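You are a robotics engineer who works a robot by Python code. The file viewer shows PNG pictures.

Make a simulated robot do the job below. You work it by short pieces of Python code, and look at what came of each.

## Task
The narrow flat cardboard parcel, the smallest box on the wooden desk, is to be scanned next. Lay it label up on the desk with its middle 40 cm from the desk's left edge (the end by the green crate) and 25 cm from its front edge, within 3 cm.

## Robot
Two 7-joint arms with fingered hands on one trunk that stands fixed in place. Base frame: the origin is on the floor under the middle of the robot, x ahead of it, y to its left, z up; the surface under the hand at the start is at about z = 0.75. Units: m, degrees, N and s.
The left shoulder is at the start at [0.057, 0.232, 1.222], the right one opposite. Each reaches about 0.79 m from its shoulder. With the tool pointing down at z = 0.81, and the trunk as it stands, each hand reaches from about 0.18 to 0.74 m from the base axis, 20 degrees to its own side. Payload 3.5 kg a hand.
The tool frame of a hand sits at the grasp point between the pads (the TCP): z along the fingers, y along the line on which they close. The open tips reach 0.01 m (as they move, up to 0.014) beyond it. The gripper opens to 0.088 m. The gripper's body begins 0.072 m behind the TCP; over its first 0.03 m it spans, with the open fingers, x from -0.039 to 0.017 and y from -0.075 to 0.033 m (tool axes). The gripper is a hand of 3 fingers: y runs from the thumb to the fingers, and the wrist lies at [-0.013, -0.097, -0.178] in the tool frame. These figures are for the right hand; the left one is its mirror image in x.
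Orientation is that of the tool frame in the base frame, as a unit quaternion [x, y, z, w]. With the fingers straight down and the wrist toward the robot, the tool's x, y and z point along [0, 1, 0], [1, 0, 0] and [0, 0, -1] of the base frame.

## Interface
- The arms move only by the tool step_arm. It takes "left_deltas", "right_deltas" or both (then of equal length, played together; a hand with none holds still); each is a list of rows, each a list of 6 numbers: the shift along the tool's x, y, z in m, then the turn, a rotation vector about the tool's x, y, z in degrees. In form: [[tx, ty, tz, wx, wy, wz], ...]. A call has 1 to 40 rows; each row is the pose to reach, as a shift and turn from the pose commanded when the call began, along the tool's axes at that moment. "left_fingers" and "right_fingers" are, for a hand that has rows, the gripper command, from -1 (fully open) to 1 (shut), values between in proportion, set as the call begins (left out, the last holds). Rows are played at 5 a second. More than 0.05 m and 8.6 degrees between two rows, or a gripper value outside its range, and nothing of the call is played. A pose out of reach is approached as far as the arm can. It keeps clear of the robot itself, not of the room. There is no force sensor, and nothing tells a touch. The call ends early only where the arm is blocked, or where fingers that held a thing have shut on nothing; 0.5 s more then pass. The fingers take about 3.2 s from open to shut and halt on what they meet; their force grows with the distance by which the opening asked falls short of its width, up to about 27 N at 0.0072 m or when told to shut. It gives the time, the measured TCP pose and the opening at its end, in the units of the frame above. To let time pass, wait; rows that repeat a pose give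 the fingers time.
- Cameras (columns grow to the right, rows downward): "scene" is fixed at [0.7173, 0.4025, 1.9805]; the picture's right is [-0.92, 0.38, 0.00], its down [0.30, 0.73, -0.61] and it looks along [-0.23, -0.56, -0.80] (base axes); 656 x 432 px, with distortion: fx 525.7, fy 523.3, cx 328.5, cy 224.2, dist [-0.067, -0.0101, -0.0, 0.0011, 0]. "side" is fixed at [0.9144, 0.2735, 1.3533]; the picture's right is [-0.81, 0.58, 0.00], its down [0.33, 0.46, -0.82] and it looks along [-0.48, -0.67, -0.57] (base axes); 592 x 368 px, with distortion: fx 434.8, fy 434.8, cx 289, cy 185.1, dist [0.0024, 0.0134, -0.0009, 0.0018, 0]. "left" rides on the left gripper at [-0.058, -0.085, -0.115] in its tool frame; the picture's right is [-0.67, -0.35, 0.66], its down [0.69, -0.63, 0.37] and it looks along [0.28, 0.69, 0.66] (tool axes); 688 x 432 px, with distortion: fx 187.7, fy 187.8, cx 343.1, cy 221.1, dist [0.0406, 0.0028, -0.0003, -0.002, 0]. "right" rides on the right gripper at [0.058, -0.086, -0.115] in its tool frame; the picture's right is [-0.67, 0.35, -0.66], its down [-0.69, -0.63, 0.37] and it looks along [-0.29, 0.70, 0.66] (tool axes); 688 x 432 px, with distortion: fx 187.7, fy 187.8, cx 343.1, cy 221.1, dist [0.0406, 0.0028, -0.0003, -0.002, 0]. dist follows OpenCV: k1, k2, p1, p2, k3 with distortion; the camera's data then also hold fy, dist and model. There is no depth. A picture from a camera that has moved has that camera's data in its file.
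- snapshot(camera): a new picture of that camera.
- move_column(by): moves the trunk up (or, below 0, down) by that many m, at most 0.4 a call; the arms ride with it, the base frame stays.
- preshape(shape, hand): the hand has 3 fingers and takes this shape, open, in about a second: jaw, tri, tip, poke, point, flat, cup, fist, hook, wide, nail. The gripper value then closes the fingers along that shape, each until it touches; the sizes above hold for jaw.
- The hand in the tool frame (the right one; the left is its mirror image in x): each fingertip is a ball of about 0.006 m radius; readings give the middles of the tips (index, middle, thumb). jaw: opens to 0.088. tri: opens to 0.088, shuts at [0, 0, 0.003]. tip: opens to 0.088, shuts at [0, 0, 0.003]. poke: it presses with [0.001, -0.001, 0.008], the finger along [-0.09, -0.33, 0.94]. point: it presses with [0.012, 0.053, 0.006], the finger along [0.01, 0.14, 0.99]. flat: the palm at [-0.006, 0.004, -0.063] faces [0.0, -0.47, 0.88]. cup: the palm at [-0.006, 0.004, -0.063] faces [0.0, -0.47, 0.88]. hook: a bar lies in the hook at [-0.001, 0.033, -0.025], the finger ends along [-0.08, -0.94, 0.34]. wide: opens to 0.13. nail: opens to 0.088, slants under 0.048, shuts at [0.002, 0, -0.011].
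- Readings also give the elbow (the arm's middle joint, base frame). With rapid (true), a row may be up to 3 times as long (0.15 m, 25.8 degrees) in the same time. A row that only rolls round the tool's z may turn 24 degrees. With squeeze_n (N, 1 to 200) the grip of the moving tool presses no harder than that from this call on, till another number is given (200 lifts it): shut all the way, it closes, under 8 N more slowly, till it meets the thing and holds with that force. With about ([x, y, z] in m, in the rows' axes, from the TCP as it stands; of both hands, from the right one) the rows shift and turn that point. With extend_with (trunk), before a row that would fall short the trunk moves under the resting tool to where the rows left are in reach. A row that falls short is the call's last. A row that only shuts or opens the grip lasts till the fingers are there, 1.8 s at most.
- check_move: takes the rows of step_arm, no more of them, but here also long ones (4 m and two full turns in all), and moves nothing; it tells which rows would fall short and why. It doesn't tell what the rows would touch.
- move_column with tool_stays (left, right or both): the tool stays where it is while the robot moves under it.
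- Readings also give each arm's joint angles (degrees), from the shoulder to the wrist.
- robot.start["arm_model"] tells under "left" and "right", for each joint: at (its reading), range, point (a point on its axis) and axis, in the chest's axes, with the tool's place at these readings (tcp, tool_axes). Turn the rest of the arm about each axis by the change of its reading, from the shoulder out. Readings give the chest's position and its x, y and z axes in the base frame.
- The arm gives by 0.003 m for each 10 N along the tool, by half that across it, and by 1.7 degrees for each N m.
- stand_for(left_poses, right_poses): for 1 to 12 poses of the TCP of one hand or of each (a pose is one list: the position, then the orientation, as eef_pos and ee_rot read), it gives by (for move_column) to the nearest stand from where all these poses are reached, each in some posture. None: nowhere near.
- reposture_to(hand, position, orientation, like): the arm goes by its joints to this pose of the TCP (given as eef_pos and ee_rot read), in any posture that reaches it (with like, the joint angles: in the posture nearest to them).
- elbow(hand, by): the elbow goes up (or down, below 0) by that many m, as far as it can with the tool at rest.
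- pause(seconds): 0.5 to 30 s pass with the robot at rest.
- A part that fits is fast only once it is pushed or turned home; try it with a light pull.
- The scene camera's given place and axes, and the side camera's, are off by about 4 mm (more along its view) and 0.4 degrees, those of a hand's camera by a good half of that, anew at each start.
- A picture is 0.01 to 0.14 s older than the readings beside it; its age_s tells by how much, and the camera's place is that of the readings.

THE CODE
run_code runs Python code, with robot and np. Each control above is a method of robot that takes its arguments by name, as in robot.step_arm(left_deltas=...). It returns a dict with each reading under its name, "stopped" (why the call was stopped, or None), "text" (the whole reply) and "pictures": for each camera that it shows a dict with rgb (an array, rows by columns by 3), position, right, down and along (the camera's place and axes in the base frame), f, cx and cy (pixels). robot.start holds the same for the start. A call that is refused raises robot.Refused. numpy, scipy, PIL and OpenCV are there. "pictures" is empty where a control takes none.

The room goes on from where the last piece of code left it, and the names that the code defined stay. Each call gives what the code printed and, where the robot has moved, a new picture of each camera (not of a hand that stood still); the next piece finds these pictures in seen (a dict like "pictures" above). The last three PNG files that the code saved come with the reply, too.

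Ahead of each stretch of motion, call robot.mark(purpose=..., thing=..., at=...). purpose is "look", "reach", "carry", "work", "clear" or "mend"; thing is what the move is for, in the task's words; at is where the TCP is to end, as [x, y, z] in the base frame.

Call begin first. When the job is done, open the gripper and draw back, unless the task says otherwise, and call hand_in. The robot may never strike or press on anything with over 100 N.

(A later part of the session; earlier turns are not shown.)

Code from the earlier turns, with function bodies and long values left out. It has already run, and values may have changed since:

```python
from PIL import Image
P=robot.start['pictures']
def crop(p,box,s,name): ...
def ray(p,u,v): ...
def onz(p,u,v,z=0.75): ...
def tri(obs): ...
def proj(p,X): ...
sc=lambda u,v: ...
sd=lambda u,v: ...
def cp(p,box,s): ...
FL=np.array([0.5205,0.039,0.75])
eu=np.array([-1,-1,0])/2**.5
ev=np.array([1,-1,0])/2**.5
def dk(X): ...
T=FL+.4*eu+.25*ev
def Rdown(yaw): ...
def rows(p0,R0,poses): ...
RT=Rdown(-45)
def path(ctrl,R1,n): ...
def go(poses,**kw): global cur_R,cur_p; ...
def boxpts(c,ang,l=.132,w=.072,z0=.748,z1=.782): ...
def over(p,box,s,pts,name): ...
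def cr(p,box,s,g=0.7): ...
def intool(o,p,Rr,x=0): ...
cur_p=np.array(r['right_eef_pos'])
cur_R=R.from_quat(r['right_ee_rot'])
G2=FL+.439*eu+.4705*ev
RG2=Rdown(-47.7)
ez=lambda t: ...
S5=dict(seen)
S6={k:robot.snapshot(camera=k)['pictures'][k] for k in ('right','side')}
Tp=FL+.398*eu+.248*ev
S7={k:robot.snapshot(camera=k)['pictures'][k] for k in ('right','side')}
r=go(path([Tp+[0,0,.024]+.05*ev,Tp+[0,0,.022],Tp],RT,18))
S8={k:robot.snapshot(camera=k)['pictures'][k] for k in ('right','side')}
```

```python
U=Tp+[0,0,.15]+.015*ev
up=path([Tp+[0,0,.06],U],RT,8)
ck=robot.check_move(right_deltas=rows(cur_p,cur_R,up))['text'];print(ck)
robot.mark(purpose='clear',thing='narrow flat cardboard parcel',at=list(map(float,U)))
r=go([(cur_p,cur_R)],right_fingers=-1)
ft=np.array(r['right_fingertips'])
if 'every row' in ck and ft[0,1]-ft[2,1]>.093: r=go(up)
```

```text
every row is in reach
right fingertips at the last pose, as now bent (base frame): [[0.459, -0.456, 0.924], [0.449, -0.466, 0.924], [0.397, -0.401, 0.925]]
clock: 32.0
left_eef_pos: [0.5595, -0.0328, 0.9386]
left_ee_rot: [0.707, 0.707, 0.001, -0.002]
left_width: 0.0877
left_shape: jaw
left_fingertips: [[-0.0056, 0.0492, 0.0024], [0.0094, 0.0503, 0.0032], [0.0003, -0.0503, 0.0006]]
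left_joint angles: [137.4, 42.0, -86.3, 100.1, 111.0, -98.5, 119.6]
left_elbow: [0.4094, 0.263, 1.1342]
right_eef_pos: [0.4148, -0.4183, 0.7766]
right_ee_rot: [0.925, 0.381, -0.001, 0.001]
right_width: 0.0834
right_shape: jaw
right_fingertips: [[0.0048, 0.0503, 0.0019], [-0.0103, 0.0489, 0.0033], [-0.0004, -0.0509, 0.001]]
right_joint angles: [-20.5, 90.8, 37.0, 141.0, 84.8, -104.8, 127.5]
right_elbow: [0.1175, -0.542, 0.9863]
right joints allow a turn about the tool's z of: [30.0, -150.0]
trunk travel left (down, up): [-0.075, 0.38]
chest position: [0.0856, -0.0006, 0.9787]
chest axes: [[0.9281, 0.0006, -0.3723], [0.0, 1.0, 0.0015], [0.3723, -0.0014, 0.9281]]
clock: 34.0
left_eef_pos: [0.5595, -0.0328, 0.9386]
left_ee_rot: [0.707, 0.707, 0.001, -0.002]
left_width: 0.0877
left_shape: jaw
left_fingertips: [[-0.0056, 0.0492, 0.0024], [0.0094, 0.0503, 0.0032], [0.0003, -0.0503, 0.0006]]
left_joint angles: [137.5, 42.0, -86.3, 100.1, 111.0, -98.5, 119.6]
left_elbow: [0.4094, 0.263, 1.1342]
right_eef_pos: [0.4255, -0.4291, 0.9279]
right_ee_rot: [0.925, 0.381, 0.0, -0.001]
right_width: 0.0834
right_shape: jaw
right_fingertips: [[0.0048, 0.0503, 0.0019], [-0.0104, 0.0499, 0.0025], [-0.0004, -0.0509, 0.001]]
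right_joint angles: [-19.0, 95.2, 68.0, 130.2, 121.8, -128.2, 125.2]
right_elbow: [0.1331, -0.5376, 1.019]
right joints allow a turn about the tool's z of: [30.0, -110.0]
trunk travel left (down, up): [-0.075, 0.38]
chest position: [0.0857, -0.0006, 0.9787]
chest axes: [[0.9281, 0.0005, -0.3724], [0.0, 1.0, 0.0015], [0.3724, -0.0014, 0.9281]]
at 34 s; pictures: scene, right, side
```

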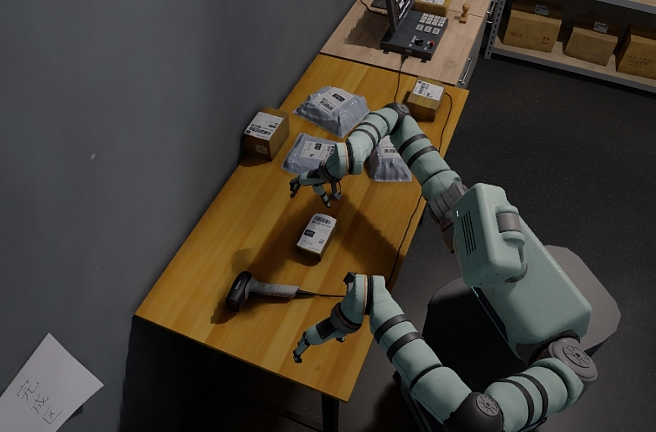

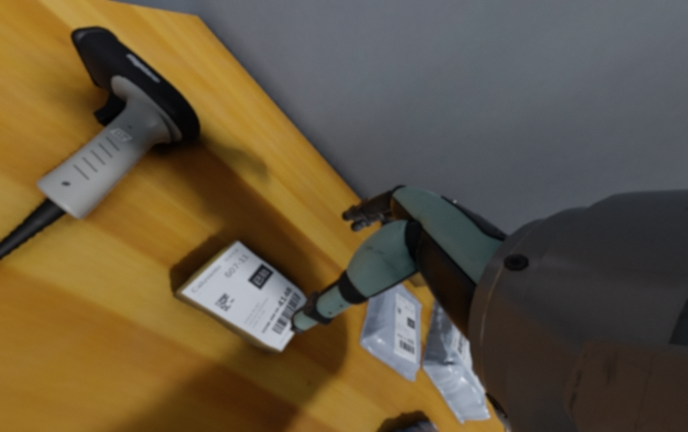

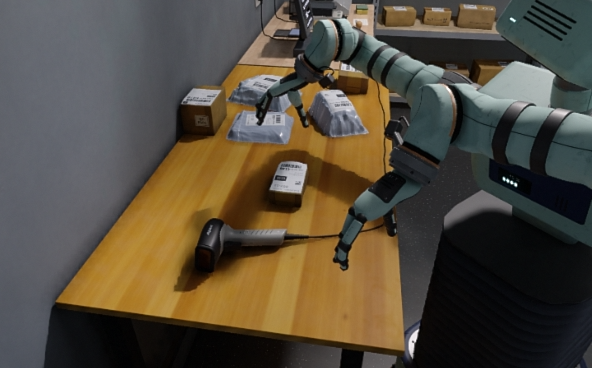

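```python
pts=boxpts(T,0,l=.134,w=.07,z0=.75,z1=.789)
over(seen['right'],(160,225,320,365),6,pts,'a.png')
over(seen['scene'],(280,200,355,275),10,pts,'b.png')
Image.fromarray(np.hstack([cr(P['side'],(160,50,410,300),3),cr(seen['side'],(160,50,410,300),3)])).save('c.png')
print('hand',(dk(onz(seen['right'],237,239,.789))+dk(onz(seen['right'],282,352,.786)))/2)
print('scene',(dk(onz(seen['scene'],297,246,.789))+dk(onz(seen['scene'],336,219,.786)))/2)
print('side',(dk(onz(seen['side'],269,191,.789))+dk(onz(seen['side'],307,164,.786)))/2)
```

```text
hand [0.3996 0.251  0.7875]
scene [0.4052 0.2511 0.7875]
side [0.3974 0.2494 0.7875]
at 34 s; pictures: a.png, b.png, c.png
```

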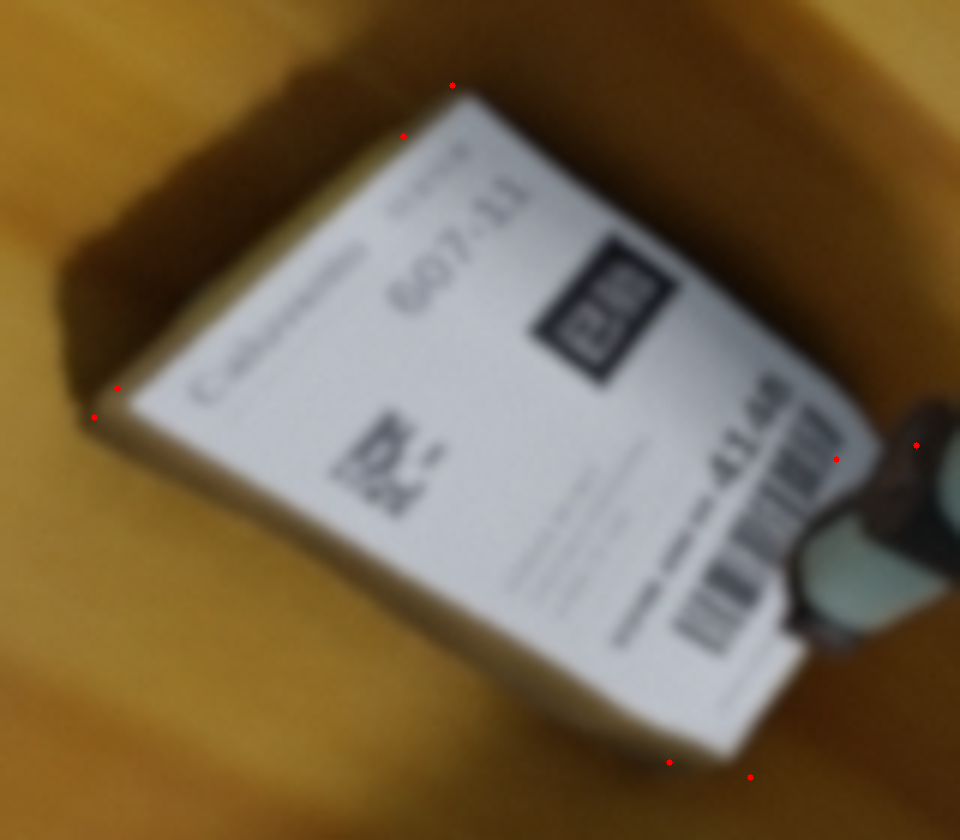

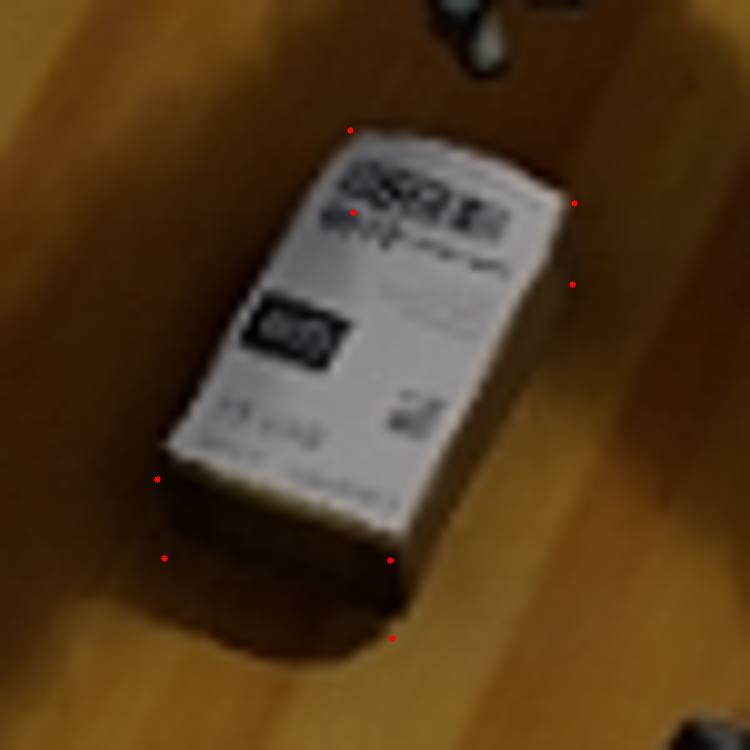

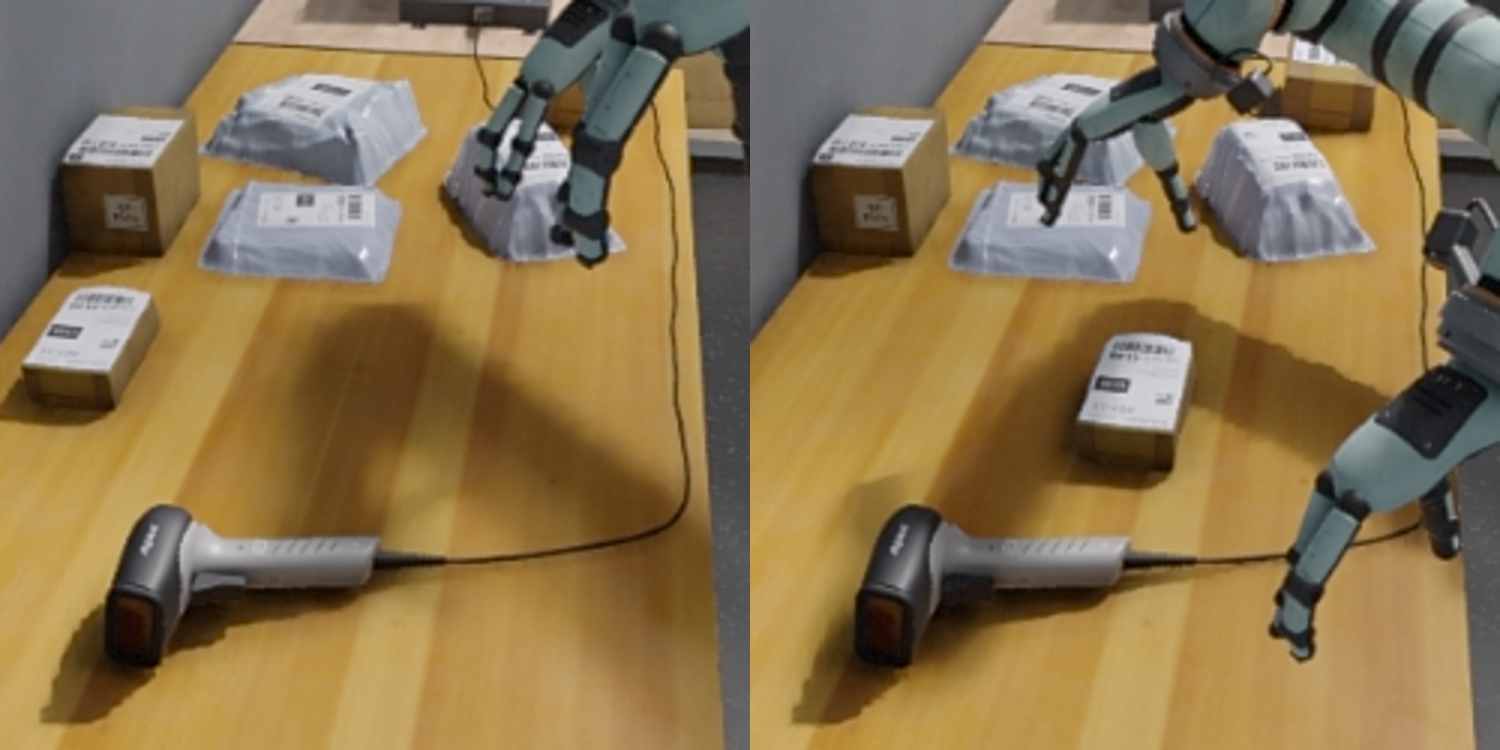

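Request:
hand_in()

```text
Handed in.
```

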